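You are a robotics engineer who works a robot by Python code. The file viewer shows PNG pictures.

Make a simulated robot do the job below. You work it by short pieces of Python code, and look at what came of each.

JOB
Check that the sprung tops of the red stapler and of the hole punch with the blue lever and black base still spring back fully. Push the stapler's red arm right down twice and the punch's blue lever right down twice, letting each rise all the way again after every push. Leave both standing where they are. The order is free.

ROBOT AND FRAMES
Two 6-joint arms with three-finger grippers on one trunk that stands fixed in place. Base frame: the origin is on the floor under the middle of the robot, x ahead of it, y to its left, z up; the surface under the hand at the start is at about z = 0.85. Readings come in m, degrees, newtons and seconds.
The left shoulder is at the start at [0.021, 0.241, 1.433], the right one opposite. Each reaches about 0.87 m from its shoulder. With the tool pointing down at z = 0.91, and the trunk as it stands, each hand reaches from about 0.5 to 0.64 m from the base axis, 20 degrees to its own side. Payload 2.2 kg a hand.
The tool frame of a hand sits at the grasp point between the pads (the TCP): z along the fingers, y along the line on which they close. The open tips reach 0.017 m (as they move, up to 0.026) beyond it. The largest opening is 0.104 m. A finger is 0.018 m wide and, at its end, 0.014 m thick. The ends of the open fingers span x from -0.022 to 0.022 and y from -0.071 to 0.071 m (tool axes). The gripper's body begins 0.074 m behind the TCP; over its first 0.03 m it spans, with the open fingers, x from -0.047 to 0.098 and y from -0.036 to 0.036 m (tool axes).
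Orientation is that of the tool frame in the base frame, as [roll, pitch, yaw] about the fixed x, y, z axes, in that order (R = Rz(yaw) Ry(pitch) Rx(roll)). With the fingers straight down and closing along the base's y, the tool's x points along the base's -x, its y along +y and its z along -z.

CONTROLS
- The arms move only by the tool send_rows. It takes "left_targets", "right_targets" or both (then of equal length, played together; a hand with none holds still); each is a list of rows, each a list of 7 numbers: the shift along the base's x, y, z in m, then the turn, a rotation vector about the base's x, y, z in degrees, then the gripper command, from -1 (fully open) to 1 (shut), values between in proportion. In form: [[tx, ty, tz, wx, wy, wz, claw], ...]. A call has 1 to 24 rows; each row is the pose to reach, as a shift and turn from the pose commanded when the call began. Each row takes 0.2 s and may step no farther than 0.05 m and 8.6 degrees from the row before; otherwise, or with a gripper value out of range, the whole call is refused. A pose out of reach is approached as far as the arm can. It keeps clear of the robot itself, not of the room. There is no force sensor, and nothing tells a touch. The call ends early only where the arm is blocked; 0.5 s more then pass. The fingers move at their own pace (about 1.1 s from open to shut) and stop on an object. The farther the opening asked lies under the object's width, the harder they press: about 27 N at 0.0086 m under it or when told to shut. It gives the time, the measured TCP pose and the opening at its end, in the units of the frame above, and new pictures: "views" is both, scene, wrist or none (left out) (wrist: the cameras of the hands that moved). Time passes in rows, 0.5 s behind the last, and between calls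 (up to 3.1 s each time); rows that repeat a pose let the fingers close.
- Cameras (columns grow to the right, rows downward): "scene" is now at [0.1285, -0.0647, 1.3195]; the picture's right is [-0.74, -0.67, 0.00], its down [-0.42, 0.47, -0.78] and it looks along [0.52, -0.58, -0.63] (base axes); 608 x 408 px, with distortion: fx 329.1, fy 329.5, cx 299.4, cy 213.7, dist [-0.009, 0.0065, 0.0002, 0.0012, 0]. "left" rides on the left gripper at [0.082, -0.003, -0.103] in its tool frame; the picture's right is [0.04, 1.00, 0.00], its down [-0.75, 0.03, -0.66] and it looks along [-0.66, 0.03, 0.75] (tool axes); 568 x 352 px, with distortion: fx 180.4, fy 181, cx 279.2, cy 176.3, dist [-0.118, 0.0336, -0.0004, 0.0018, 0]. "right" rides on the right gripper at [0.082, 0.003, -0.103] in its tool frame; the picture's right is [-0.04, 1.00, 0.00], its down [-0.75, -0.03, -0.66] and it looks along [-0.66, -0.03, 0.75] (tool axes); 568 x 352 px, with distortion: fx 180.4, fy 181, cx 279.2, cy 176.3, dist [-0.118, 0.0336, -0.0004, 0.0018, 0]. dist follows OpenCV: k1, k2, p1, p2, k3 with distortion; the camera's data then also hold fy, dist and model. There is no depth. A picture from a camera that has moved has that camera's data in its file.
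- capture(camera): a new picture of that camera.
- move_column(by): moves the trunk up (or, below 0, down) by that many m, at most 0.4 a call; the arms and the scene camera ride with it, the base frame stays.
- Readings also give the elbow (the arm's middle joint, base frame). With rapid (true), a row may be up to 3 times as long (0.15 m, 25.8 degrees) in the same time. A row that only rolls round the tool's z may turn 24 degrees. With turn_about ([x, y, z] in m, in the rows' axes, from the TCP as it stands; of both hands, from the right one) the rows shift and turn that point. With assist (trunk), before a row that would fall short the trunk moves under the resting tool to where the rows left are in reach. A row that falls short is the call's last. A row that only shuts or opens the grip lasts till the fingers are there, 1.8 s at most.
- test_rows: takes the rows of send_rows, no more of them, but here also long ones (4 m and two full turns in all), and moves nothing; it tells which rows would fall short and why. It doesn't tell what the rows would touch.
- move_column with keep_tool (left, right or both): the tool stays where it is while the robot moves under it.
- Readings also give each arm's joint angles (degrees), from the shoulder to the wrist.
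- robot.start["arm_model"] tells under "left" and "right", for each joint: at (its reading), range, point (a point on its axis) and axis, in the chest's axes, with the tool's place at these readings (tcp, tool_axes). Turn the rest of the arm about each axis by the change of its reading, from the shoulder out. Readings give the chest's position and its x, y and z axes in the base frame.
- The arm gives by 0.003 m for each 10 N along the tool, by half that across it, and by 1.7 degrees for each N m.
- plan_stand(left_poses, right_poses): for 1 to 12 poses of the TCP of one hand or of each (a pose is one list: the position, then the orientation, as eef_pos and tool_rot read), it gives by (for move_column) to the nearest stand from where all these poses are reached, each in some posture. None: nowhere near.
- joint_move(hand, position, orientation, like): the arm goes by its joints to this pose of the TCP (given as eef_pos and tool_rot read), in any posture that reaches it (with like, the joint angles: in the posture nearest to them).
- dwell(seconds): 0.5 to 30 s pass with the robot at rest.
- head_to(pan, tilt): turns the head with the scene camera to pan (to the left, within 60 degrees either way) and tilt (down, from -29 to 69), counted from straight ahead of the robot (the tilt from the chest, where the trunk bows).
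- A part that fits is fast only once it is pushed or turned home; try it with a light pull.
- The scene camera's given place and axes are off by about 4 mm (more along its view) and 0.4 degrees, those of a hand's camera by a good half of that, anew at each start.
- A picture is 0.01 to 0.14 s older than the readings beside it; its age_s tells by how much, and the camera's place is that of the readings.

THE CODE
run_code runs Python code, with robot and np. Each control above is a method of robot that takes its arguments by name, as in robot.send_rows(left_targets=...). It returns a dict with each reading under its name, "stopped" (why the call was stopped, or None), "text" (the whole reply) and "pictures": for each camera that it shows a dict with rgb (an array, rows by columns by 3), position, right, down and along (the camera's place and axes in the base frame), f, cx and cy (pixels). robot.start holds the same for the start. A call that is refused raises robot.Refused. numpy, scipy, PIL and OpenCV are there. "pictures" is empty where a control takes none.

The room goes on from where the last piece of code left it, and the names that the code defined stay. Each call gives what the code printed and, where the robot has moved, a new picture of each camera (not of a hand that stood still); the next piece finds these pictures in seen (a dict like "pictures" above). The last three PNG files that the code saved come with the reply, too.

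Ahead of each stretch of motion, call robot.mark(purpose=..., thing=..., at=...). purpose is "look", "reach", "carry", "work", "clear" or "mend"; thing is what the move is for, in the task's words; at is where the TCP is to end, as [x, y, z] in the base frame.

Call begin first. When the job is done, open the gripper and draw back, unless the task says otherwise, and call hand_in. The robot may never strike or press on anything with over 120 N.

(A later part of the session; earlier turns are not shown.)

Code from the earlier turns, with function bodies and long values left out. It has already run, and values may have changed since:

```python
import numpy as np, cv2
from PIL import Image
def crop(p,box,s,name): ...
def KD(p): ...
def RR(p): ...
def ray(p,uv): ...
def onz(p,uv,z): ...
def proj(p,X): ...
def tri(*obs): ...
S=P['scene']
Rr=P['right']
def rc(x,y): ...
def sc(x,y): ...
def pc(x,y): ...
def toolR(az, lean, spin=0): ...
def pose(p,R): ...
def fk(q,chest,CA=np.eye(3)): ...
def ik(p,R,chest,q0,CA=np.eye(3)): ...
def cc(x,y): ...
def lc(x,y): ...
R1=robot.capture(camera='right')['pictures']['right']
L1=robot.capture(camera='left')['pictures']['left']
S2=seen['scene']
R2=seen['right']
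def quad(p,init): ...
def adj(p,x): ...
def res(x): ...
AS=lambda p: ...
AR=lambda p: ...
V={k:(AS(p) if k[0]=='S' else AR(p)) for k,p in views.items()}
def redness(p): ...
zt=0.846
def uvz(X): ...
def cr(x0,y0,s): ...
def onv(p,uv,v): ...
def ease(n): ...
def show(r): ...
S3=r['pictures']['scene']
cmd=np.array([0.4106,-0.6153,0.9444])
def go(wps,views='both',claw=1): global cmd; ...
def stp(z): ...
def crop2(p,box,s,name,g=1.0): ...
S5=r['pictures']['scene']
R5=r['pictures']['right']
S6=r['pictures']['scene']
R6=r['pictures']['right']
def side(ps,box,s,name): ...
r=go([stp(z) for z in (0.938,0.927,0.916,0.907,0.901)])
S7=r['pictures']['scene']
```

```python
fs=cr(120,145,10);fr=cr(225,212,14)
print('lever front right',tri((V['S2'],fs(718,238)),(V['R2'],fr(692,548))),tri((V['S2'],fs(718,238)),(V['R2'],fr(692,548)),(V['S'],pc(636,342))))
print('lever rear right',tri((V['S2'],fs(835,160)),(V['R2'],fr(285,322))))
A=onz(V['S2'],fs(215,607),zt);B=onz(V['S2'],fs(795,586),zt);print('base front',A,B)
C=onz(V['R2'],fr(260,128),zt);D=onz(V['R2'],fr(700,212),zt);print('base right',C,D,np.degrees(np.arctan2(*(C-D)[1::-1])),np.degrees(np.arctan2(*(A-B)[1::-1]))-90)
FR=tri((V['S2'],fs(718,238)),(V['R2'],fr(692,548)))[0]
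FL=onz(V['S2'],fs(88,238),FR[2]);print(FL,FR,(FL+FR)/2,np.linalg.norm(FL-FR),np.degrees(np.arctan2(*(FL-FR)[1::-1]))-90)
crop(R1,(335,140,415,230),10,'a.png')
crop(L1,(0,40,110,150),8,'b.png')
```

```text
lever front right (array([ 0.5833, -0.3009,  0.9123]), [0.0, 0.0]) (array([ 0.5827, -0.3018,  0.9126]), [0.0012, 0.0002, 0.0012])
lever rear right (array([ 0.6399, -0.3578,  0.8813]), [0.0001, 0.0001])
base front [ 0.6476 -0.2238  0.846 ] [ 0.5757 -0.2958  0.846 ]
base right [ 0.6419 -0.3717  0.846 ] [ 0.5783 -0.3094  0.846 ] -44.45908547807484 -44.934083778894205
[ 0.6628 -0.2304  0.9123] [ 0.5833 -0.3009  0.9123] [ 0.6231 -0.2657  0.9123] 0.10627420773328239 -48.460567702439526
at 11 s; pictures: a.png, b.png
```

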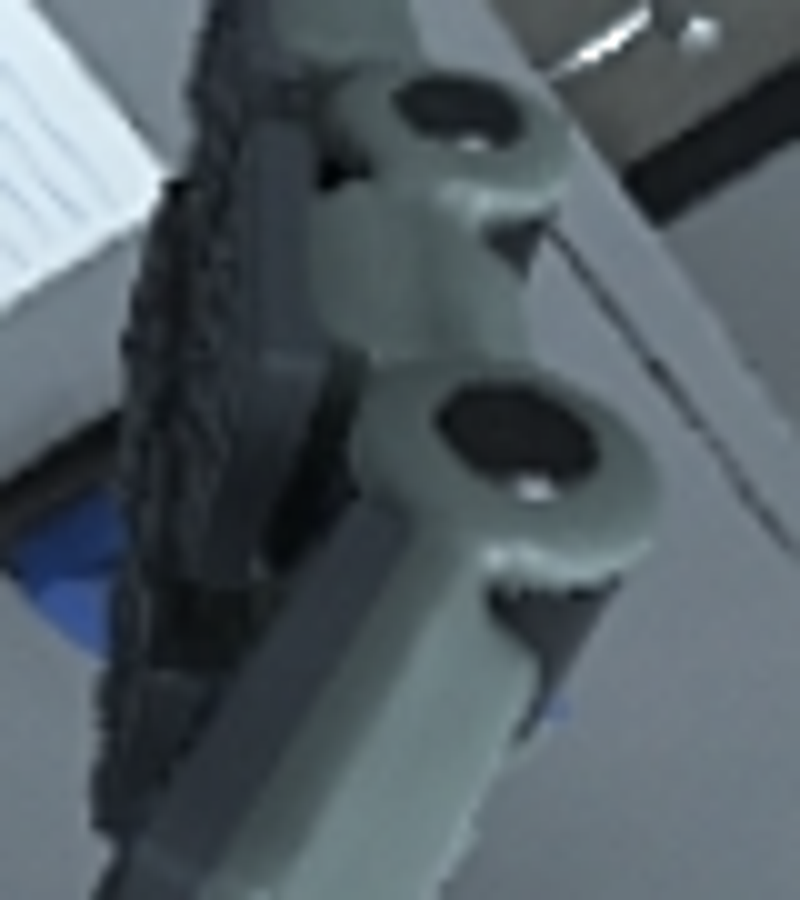

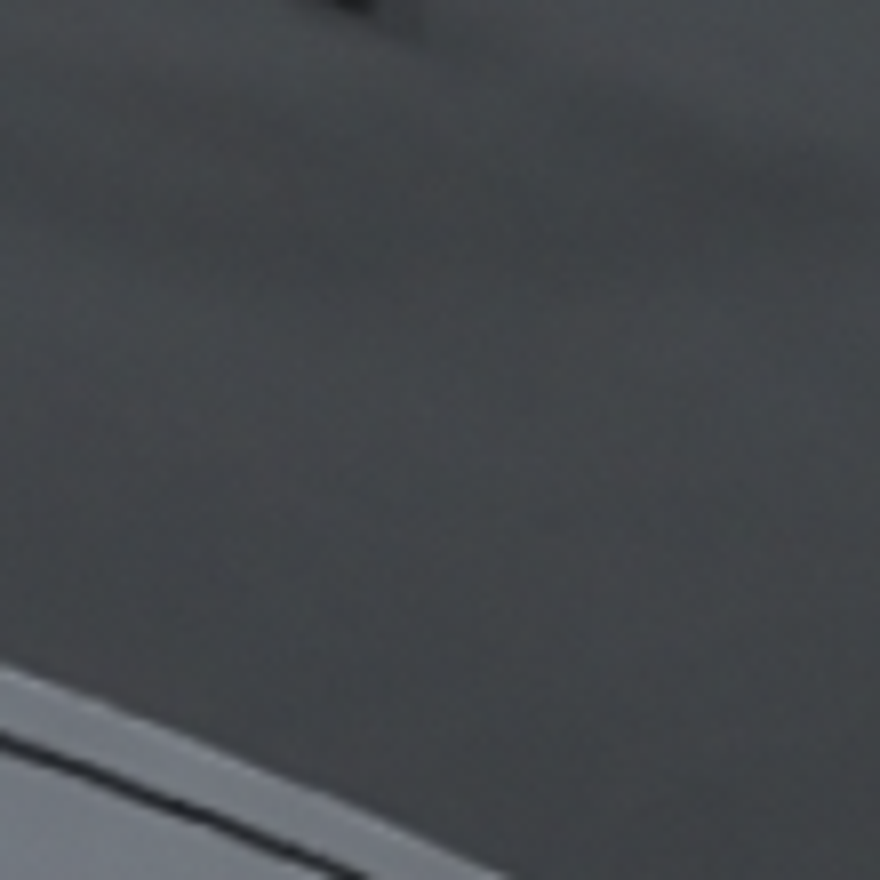

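```python
robot.mark(purpose='clear',thing="red stapler's arm",at=[float(x) for x in stp(0.957)])
r=go([stp(z) for z in (0.911,0.926,0.943,0.957)])
S8=r['pictures']['scene']
side([S2,S8],(355,115,430,205),8,'a.png')
pd=np.array([0.7071,-0.7071,0]);pw=np.array([0.7071,0.7071,0]);p0=np.array([0.6117,-0.2598,0])
hov=p0+pd*0.027+pw*0.001+[0,0,0.96]
n=14;e=ease(n)
rows2=[[*[float(x) for x in ((hov-cmd)*s+np.array([0,0,0.025*np.sin(np.pi*(i+1)/n)]))],0,0,float(-21*s),1] for i,s in enumerate(e)]
print(np.linalg.norm(np.diff(np.array(rows2)[:,:3],axis=0),axis=1).max())
low=hov-pd*0.01;low[2]=0.88
print(robot.test_rows(right_targets=rows2+[[*[float(x) for x in low-cmd],0,0,-21,1]])['text'])
```

```text
11.7 None [0.4104, -0.6162, 0.9562] [-179.8, -0.3, -113.9] 0.0 [16.9, 56.9, 0.0, 76.6, 54.3, -98.1, -77.4] [0.0044, 0.0005, 1.3131]
cmd [ 0.4102 -0.6162  0.957 ] meas-cmd [ 0.0002  0.     -0.0008]
0.043004783027779304
every row is in reach
at 12 s; pictures: scene, right, a.png
```

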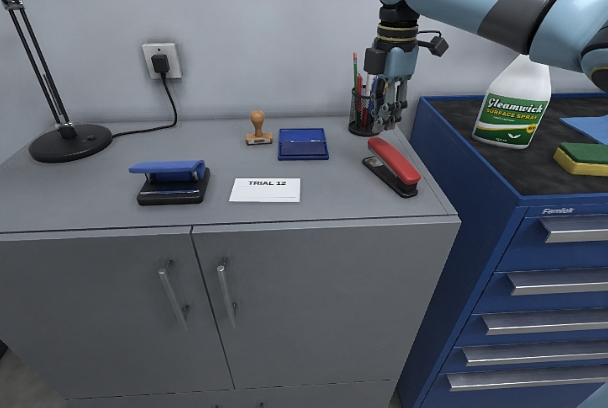

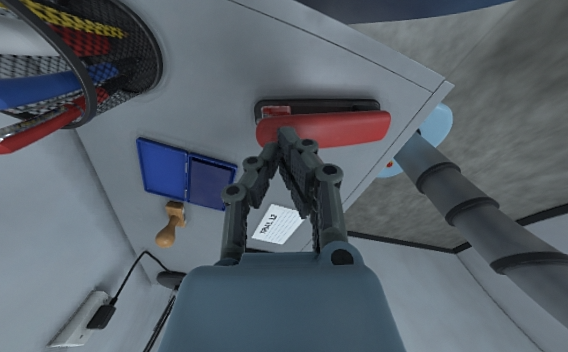

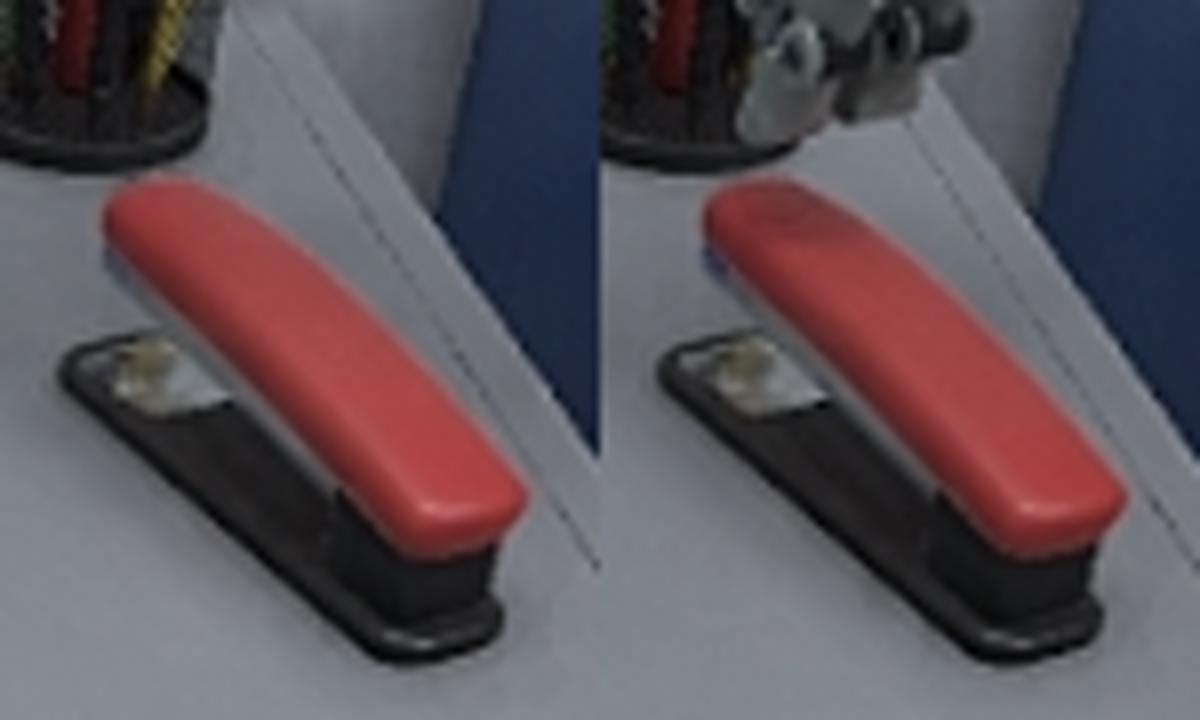

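```python
print('shade rim',tri((S,(52,72)),(Rr,(399,285))),tri((S,(5,78)),(Rr,(433,286))))
print('lamp base',onz(V['S2'],(70,145),0.86))
crop(Rr,(370,250,500,352),7,'a.png')
crop(S,(0,0,140,215),4,'b.png')
```

```text
shade rim (array([ 0.7987, -0.2112,  1.1654]), [0.003, 0.003]) (array([ 0.7698, -0.1454,  1.1783]), [0.0048, 0.0048])
lamp base [ 0.9552 -0.2212  0.86  ]
at 12 s; pictures: a.png, b.png
```

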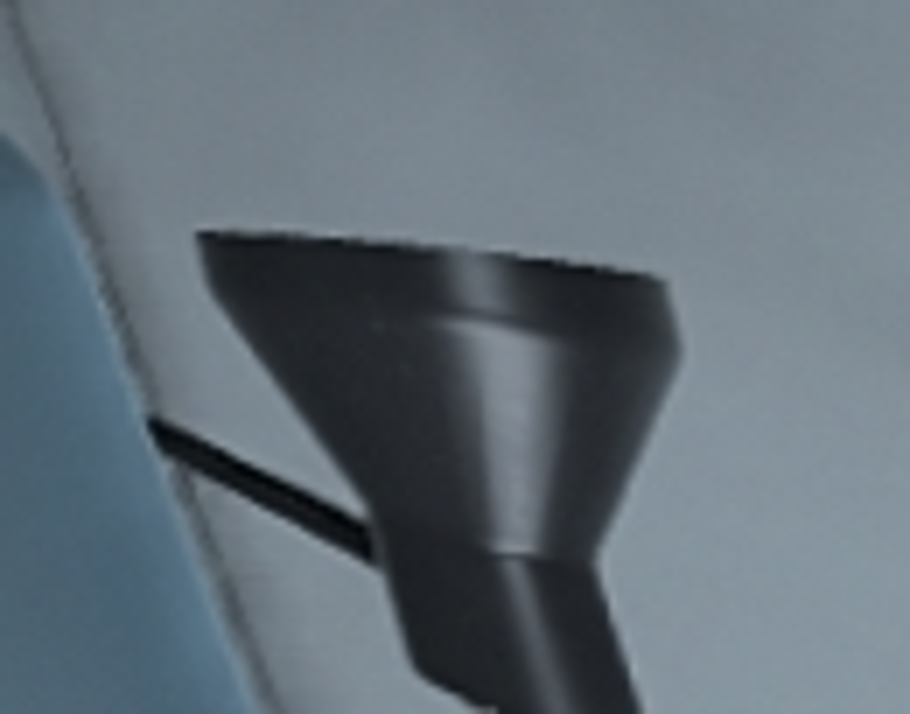

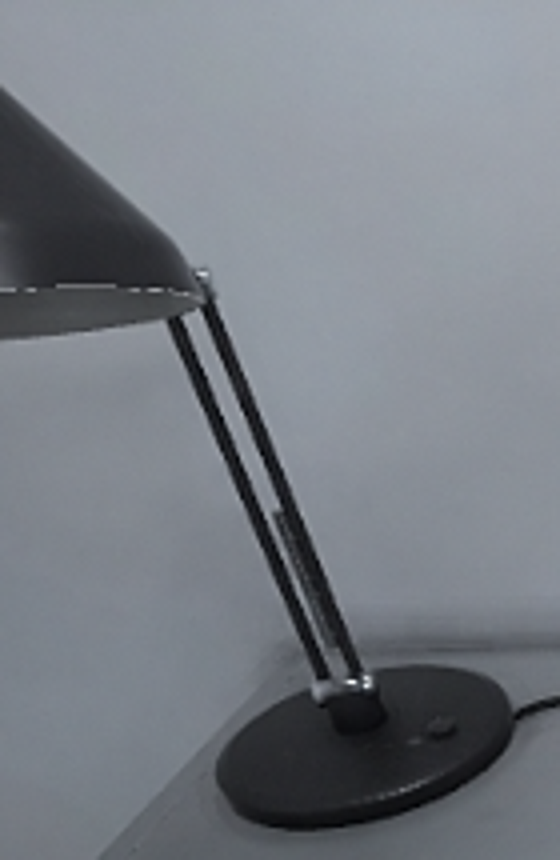

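```python
robot.mark(purpose='reach',thing="hole punch's blue lever",at=[float(x) for x in hov])
r=robot.send_rows(right_targets=rows2,views='both');show(r);cmd=hov.copy();print(cmd)
S9=r['pictures']['scene'];R9=r['pictures']['right']
crop(S9,(115,105,225,215),9,'a.png')
crop(R9,(200,50,380,220),6,'b.png')
```

```text
15.0 None [0.6317, -0.2791, 0.9593] [-179.8, 0.1, -135.0] 0.0 [53.8, 3.7, 0.0, 50.4, 2.2, -103.0, -47.5] [0.0047, 0.0006, 1.3131]
[ 0.6315 -0.2782  0.96  ]
at 15 s; pictures: scene, right, a.png, b.png
```

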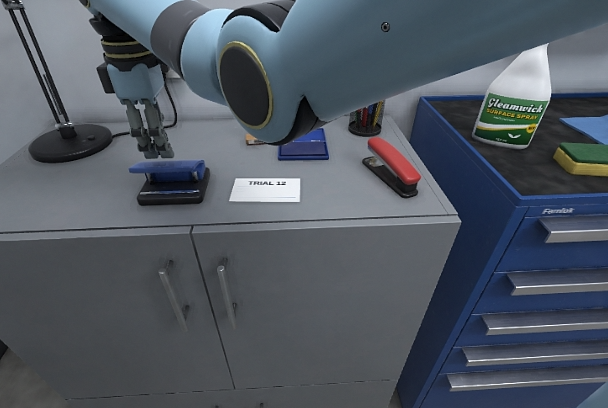

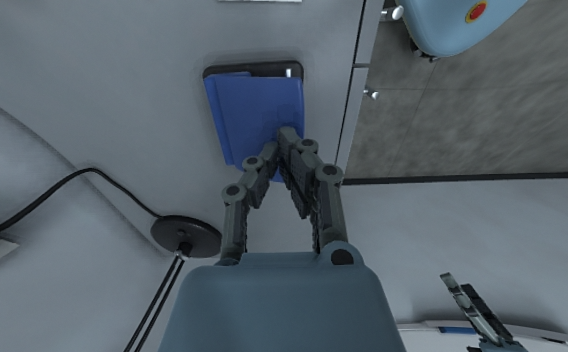

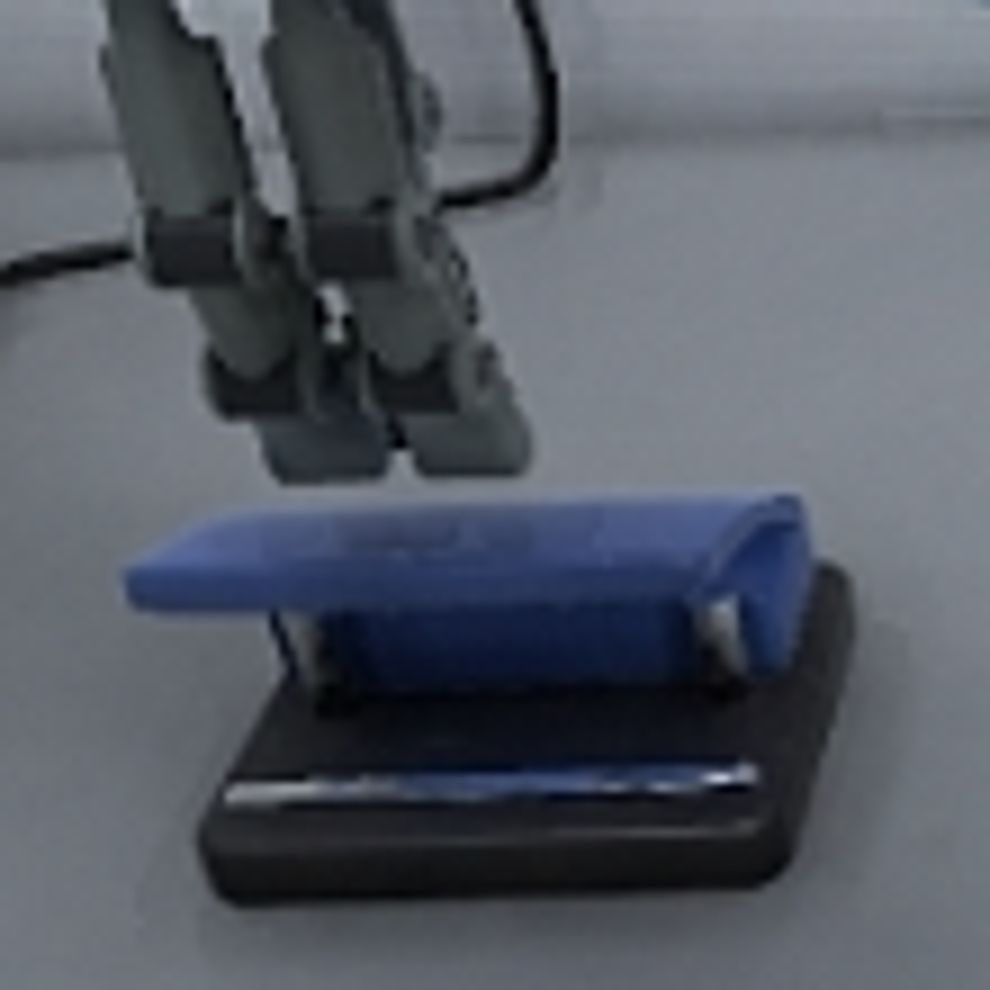

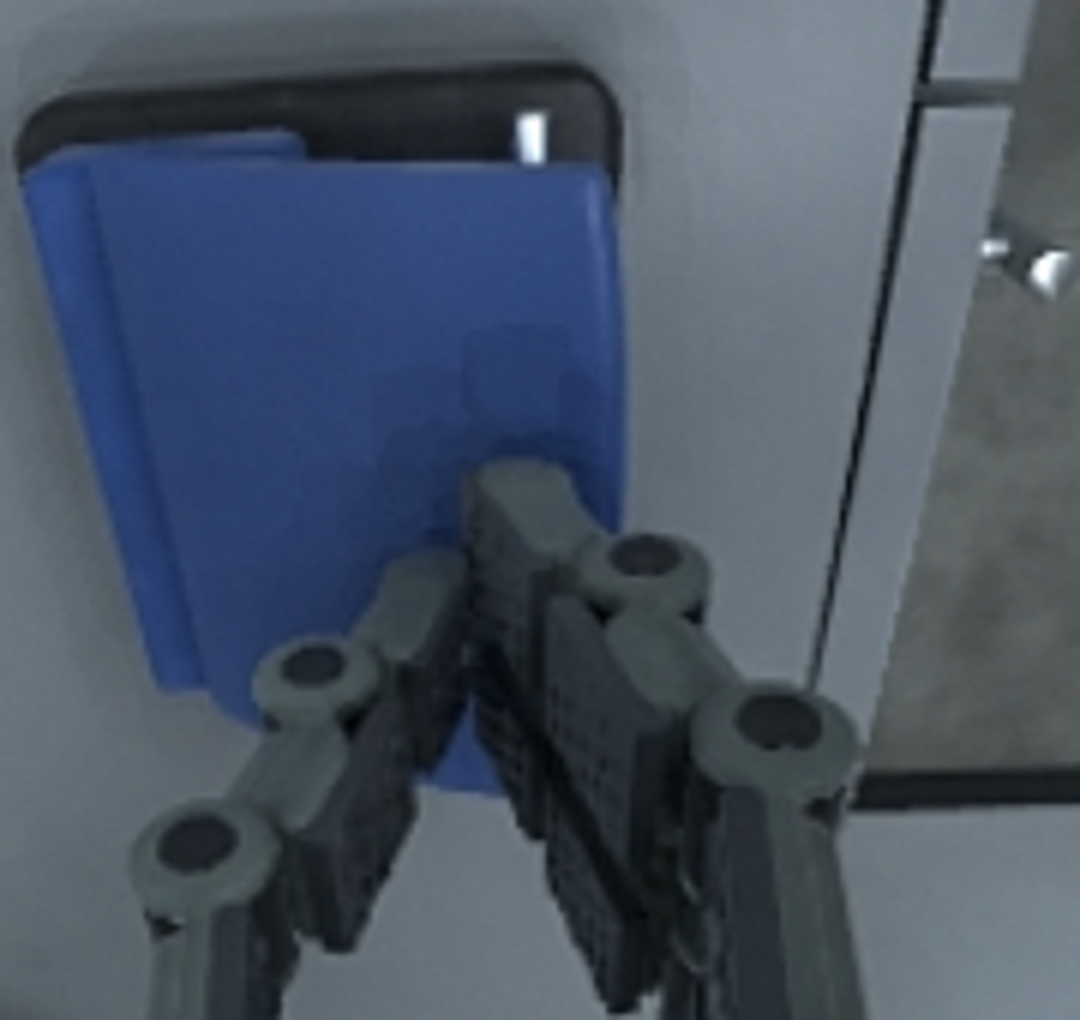

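```python
S9a,R9a=AS(S9),AR(R9);f1=cr(115,105,9);f2=cr(200,50,6)
def dwz(X): X=np.array(X);return np.array([(X-p0)@pd,(X-p0)@pw,X[2]]).round(4)
def onw(p,uv,w):
    o,d=ray(p,uv);t=(w-(o-p0)@pw)/(d@pw);return dwz(o+t*d)
print('tcp',dwz(r['right_eef_pos']))
t=tri((S9a,f1(692,578)),(R9a,f2(603,175)));print('front right',dwz(t[0]),t[1])
t=tri((S9a,f1(785,675)),(R9a,f2(295,132)));print('cheek front',dwz(t[0]),t[1])
t=tri((S9a,f1(755,772)),(R9a,f2(532,115)));print('strip',dwz(t[0]),t[1])
print('base',[dwz(onz(R9a,f2(*u),zt)) for u in ((70,98),(560,62))],[dwz(onz(R9a,f2(*u),zt+.01)) for u in ((18,160),(622,140))])
print('profile',[onw(R9a,f2(*u),-0.052) for u in ((610,178),(500,168),(400,165),(250,163),(95,168),(28,178))])
print('far',[onw(R9a,f2(*u),0.053) for u in ((500,797),(420,785),(215,705),(162,692))])
```

```text
tcp [0.0278 0.0005 0.9593]
front right [ 0.0091 -0.0494  0.9113] [0.0004, 0.0004]
cheek front [ 0.0564 -0.0481  0.8593] [0.0002, 0.0002]
strip [ 0.0164 -0.0495  0.8624] [0.0004, 0.0004]
base [array([ 0.0985, -0.0542,  0.846 ]), array([ 0.0108, -0.0549,  0.846 ])] [array([ 0.1069, -0.0464,  0.856 ]), array([ 0.0006, -0.0436,  0.856 ])]
profile [array([ 0.0094, -0.052 ,  0.9235]), array([ 0.0223, -0.052 ,  0.9159]), array([ 0.035 , -0.052 ,  0.9114]), array([ 0.0557, -0.052 ,  0.9044]), array([ 0.0785, -0.052 ,  0.8997]), array([ 0.0873, -0.052 ,  0.9025])]
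far [array([0.0251, 0.053 , 0.9169]), array([0.0399, 0.053 , 0.913 ]), array([0.0836, 0.053 , 0.8867]), array([0.0961, 0.053 , 0.8816])]
at 15 s; pictures: none, as the robot has not moved
```

```python
def pup(z):
    dz=np.clip((0.941-z)*0.85,0,0.039)
    return np.array([hov[0],hov[1],z])-pd*(np.sqrt(0.078**2-(0.039-dz)**2)-0.0675)
robot.mark(purpose='work',thing="hole punch's blue lever",at=[float(x) for x in pup(0.902)])
r=go([pup(z) for z in (0.950,0.939,0.928,0.917,0.908,0.902)])
S10=r['pictures']['scene'];R10=r['pictures']['right']
crop(S10,(115,105,225,215),9,'a.png')
crop(R10,(200,50,380,220),6,'b.png')
```

```text
16.5 None [0.6262, -0.2735, 0.9268] [-178.9, 0.4, -134.9] 0.0 [51.7, 3.1, 0.0, 47.6, 1.6, -97.5, -47.2] [-0.0005, 0.0013, 1.3136]
cmd [ 0.6242 -0.2709  0.902 ] meas-cmd [ 0.002  -0.0026  0.0248]
at 17 s; pictures: scene, right, left, a.png, b.png
```

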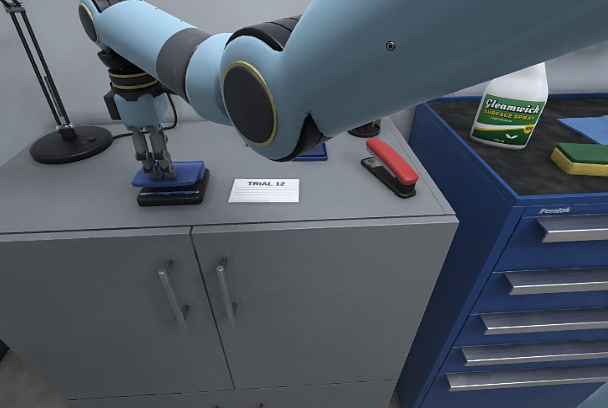

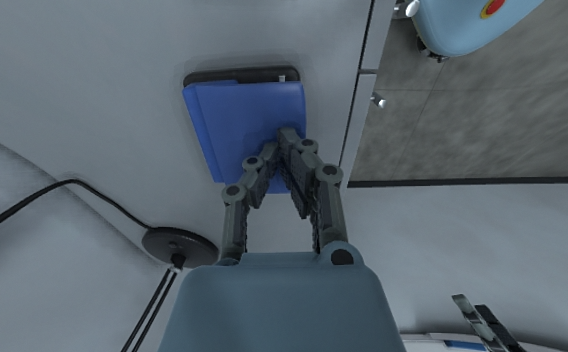

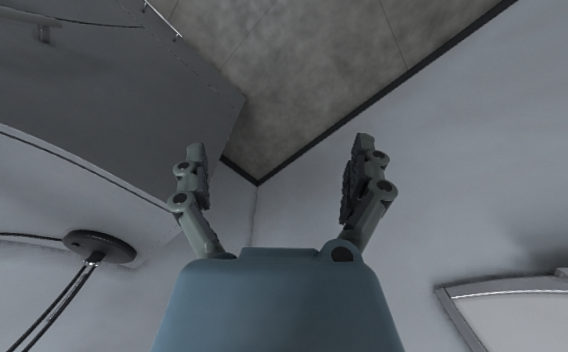

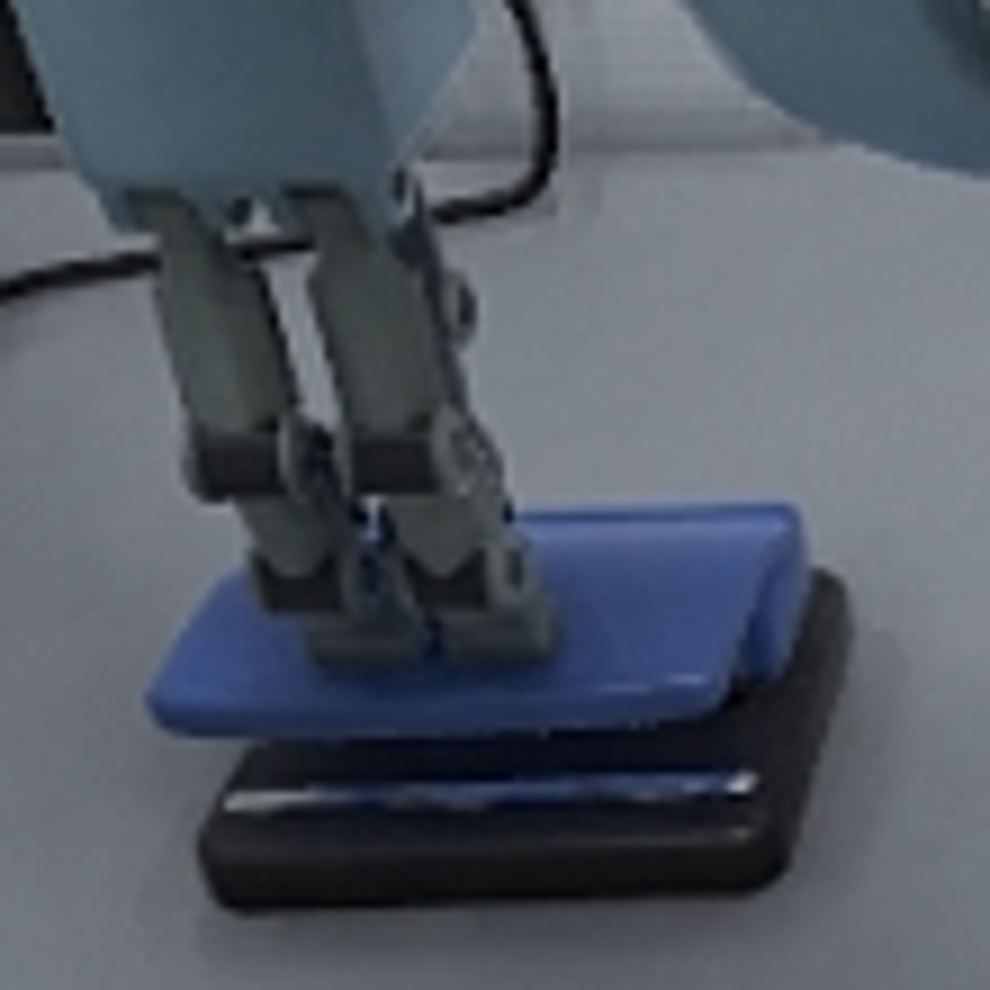

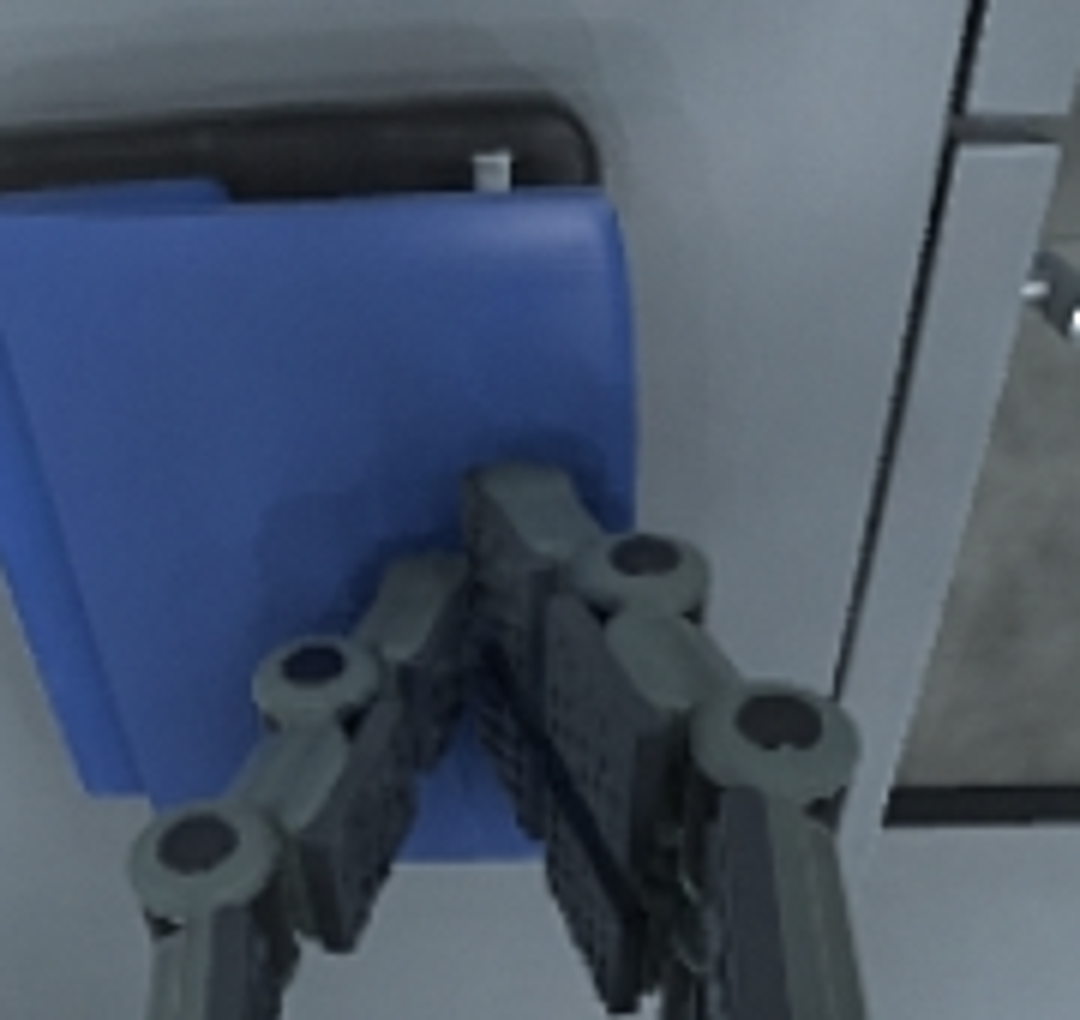

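```python
S10a,R10a=AS(S10),AR(R10)
print('tcp',dwz(r['right_eef_pos']))
t=tri((S10a,f1(715,690)),(R10a,f2(608,198)));print('front right',dwz(t[0]),t[1])
t=tri((S10a,f1(755,780)),(R10a,f2(492,153)));print('strip',dwz(t[0]),t[1])
print('far',[onw(R10a,f2(*u),0.053) for u in ((540,860),(400,862),(150,800),(85,795))])
print('scene right edge before',[onw(S9a,f1(*u),-0.050) for u in ((692,578),(720,545),(755,512),(795,497))])
print('scene right edge now',[onw(S10a,f1(*u),-0.050) for u in ((715,690),(740,625),(765,565),(790,525))])
print(r['chest axes'])
side([S9,S10],(120,140,220,215),8,'a.png')
side([R9,R10],(170,55,320,200),5,'b.png')
```

```text
tcp [0.0199 0.0006 0.9268]
front right [ 0.0025 -0.0511  0.8922] [0.0004, 0.0004]
strip [ 0.0163 -0.0504  0.8619] [0.0004, 0.0004]
far [array([0.0111, 0.053 , 0.8996]), array([0.0353, 0.053 , 0.8995]), array([0.0839, 0.053 , 0.8827]), array([0.0973, 0.053 , 0.881 ])]
scene right edge before [array([ 0.0058, -0.05  ,  0.9133]), array([ 0.0271, -0.05  ,  0.9078]), array([ 0.0548, -0.05  ,  0.8991]), array([ 0.0862, -0.05  ,  0.8848])]
scene right edge now [array([ 0.0073, -0.05  ,  0.8891]), array([ 0.0322, -0.05  ,  0.8883]), array([ 0.0581, -0.05  ,  0.8867]), array([ 0.0827, -0.05  ,  0.882 ])]
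[[0.9999, -0.0004, -0.0145], [0.0004, 1.0, -0.0012], [0.0145, 0.0012, 0.9999]]
at 17 s; pictures: a.png, b.png
```

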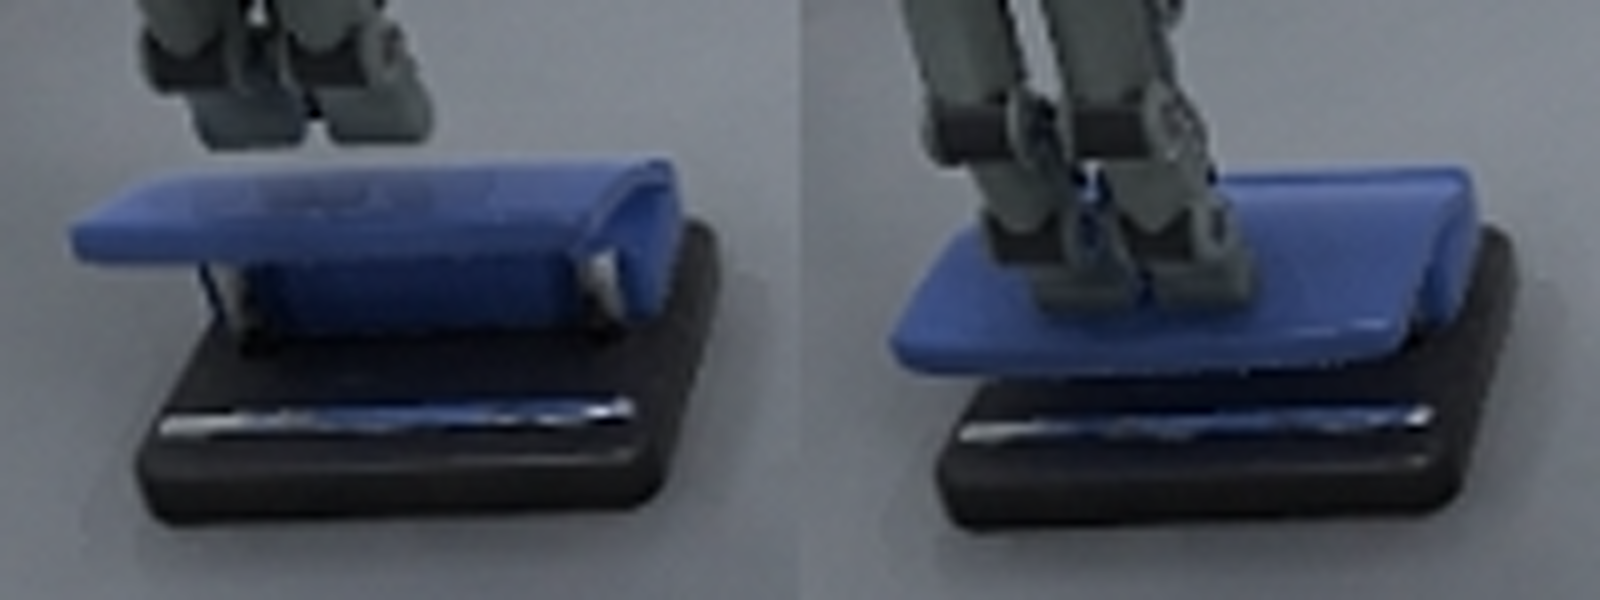

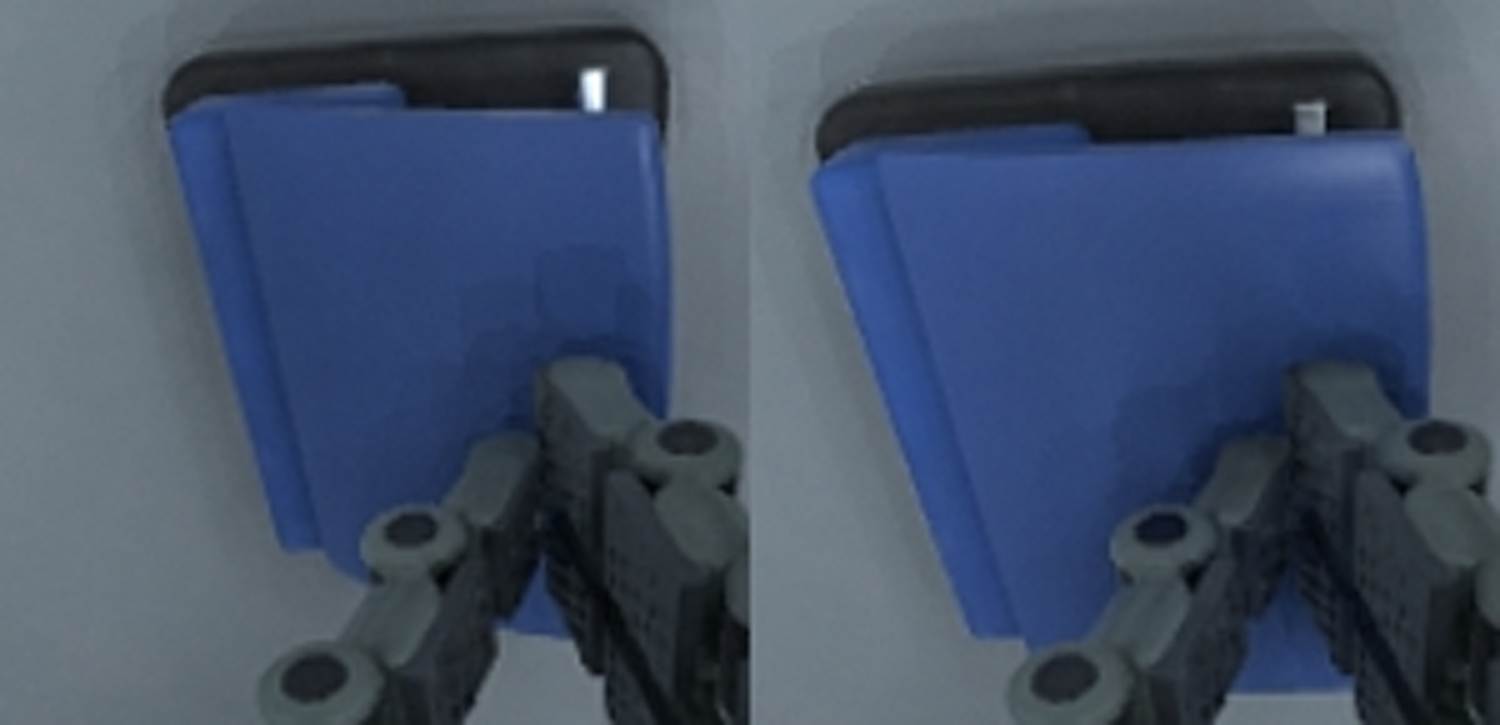

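```python
def pup(z):
    return np.array([hov[0],hov[1],z])-pd*0.008*np.clip((0.944-z)/0.022,0,1)
robot.mark(purpose='work',thing="hole punch's blue lever",at=[float(x) for x in pup(0.96)])
r=go([pup(0.911)])
S11=r['pictures']['scene'];R11=r['pictures']['right']
side([S10,S11],(120,140,220,215),8,'a.png')
side([R10,R11],(170,55,320,200),5,'b.png')
```

```text
17.0 None [0.6265, -0.2736, 0.9272] [-179.4, 0.3, -135.1] 0.0 [51.8, 3.2, 0.0, 47.8, 1.9, -98.2, -47.2] [0.0028, -0.0, 1.3133]
cmd [ 0.6258 -0.2725  0.911 ] meas-cmd [ 0.0007 -0.0011  0.0162]
at 17 s; pictures: scene, a.png, b.png
```

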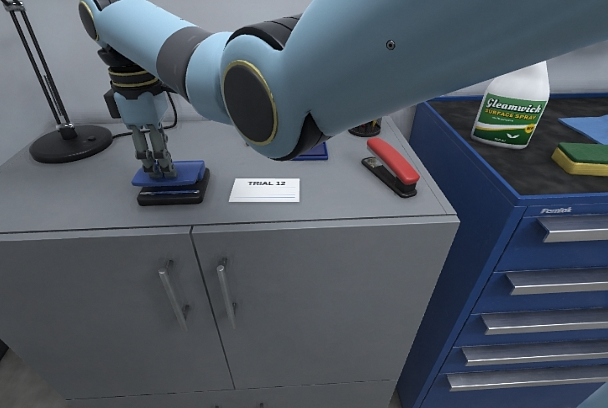

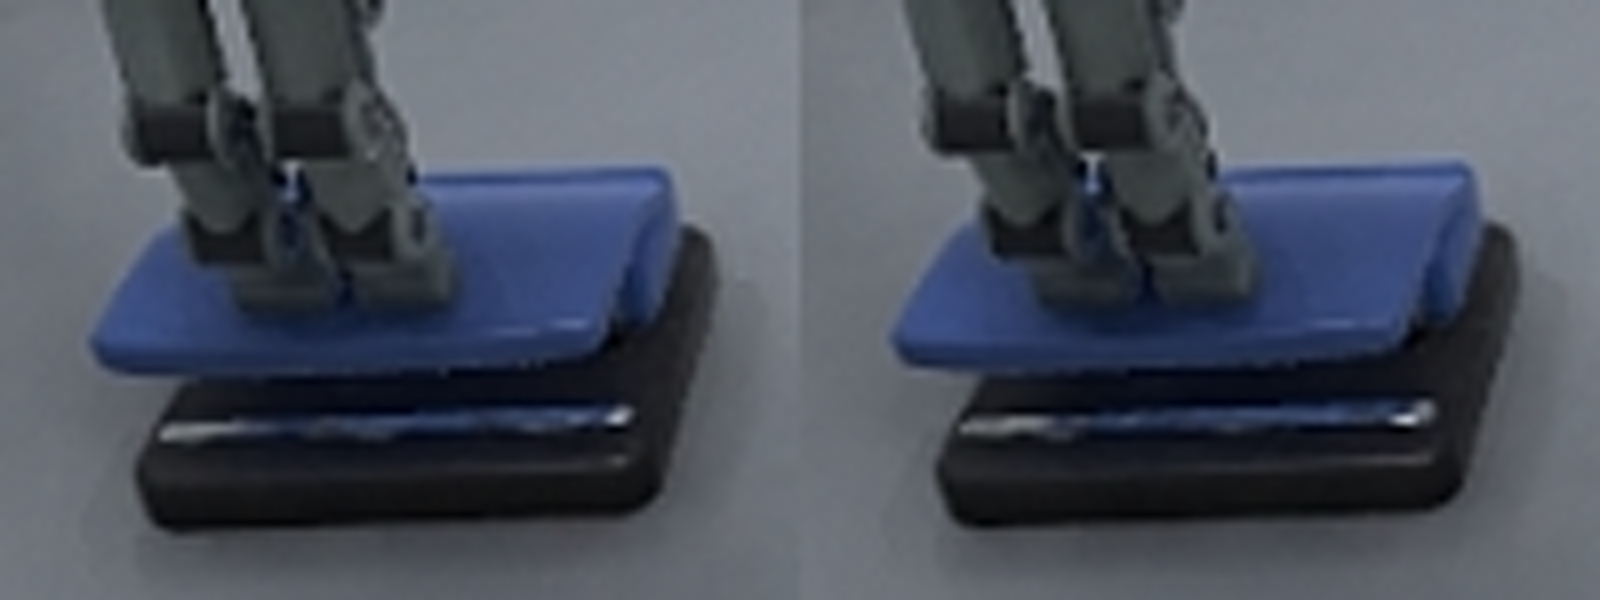

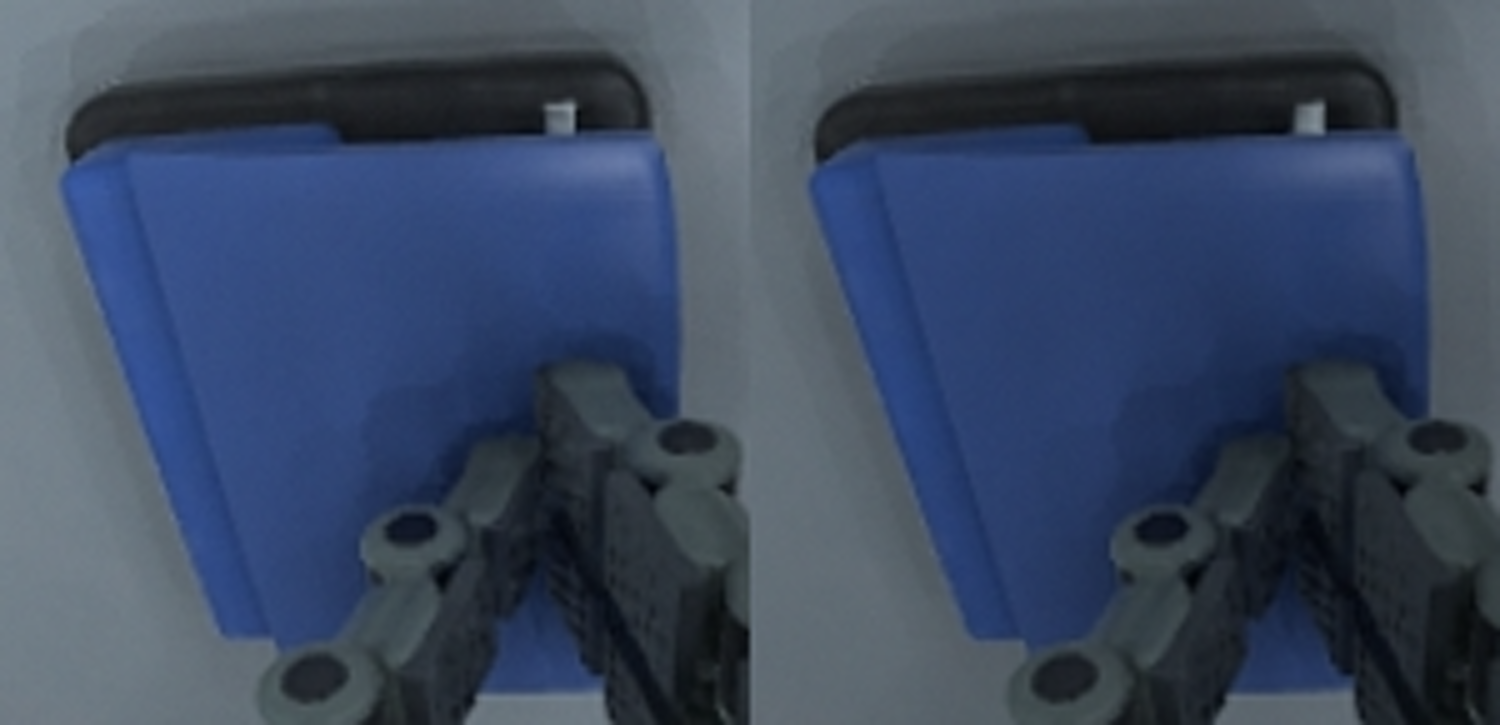

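```python
r=go([pup(z) for z in (0.923,0.937,0.951,0.96)])
S12=r['pictures']['scene'];R12=r['pictures']['right']
side([S9,S12],(120,140,220,215),8,'a.png')
side([R9,R12],(170,55,320,200),5,'b.png')
```

```text
18.3 None [0.6334, -0.2777, 0.959] [-180.0, 0.0, -135.0] 0.0 [54.0, 3.7, 0.0, 49.9, 2.2, -102.8, -47.5] [0.0052, -0.0005, 1.3138]
cmd [ 0.6315 -0.2782  0.96  ] meas-cmd [ 0.0019  0.0005 -0.001 ]
at 18 s; pictures: scene, right, a.png, b.png
```

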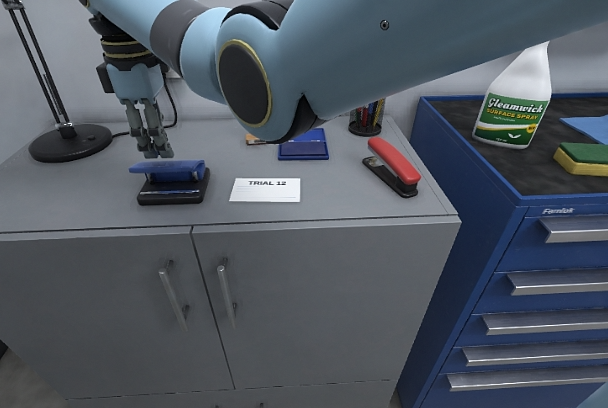

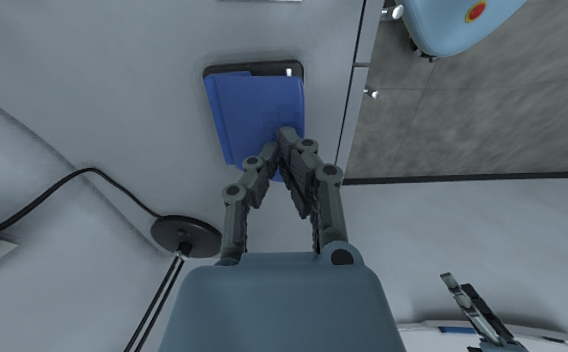

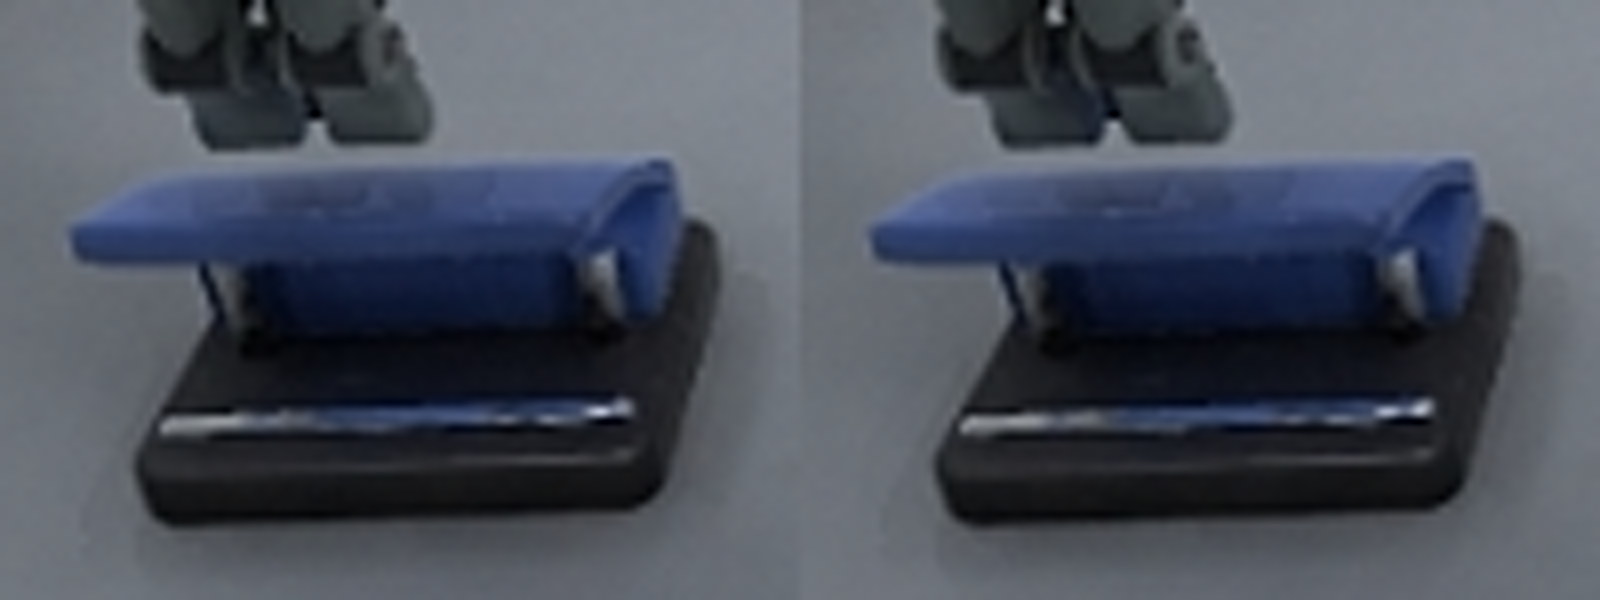

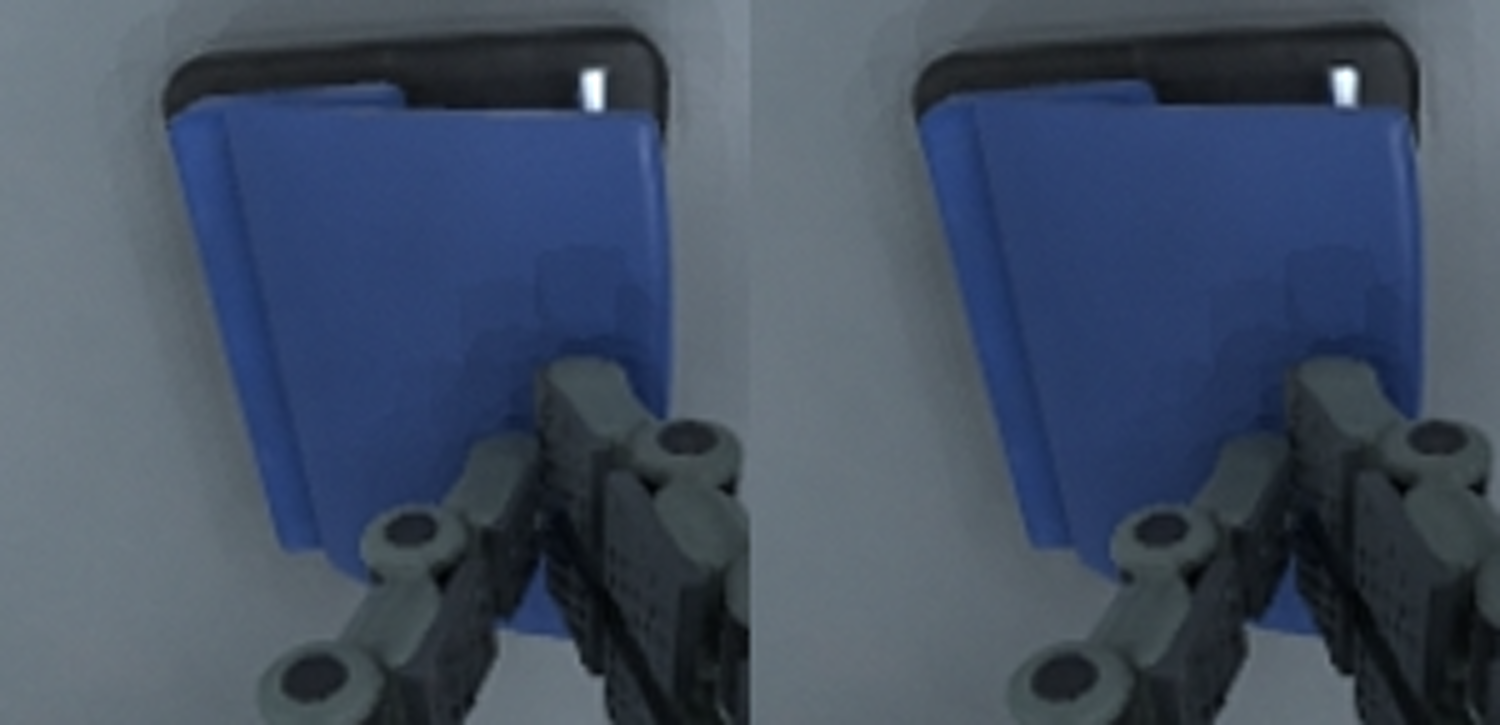

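```python
robot.mark(purpose='work',thing="hole punch's blue lever",at=[float(x) for x in pup(0.909)])
r=go([pup(z) for z in (0.950,0.938,0.926,0.916,0.909)])
S13=r['pictures']['scene'];R13=r['pictures']['right']
side([S10,S13],(120,140,220,215),8,'a.png')
side([R10,R13],(170,55,320,200),5,'b.png')
end=np.array([0.55,-0.37,1.02])
wps=[pup(z) for z in (0.921,0.936,0.952,0.970)]
a=wps[-1]
for s,zz in zip((0.08,0.28,0.55,0.80,0.95,1.0),(0.988,1.003,1.013,1.018,1.02,1.02)):
    w=a+(end-a)*s;w[2]=zz;wps.append(w)
claws=[1,1,1,1,-1,-1,-1,-1,-1,-1]
rows3=[[*[float(x) for x in w-cmd],0,0,0,c] for w,c in zip(wps,claws)]
print(robot.test_rows(right_targets=rows3)['text'])
print(ik(end,toolR(0,0,45),np.array([0.0047,0.0006,1.3131]),r['right_joint angles']))
```

```text
19.6 None [0.6269, -0.2726, 0.9271] [-179.5, 0.4, -135.0] 0.0 [51.8, 3.1, 0.0, 47.7, 1.9, -97.9, -47.1] [0.0022, 0.0012, 1.3143]
cmd [ 0.6258 -0.2725  0.909 ] meas-cmd [ 0.0011 -0.0001  0.0181]
right hand would fall short: row 7, 8, 9, 10 (row 7: joint 5 at its end (1 is at the shoulder); short by 0.018 m and 0.0 degrees; the last pose is in reach with the trunk moved by 0.05 m; with assist the robot looks for a place from which the rows are in reach)
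(array([  39.5,   19.1,    0. ,   80.4,   18.8, -115. ,  -47.8]), 2.67)
at 20 s; pictures: scene, right, a.png, b.png
```

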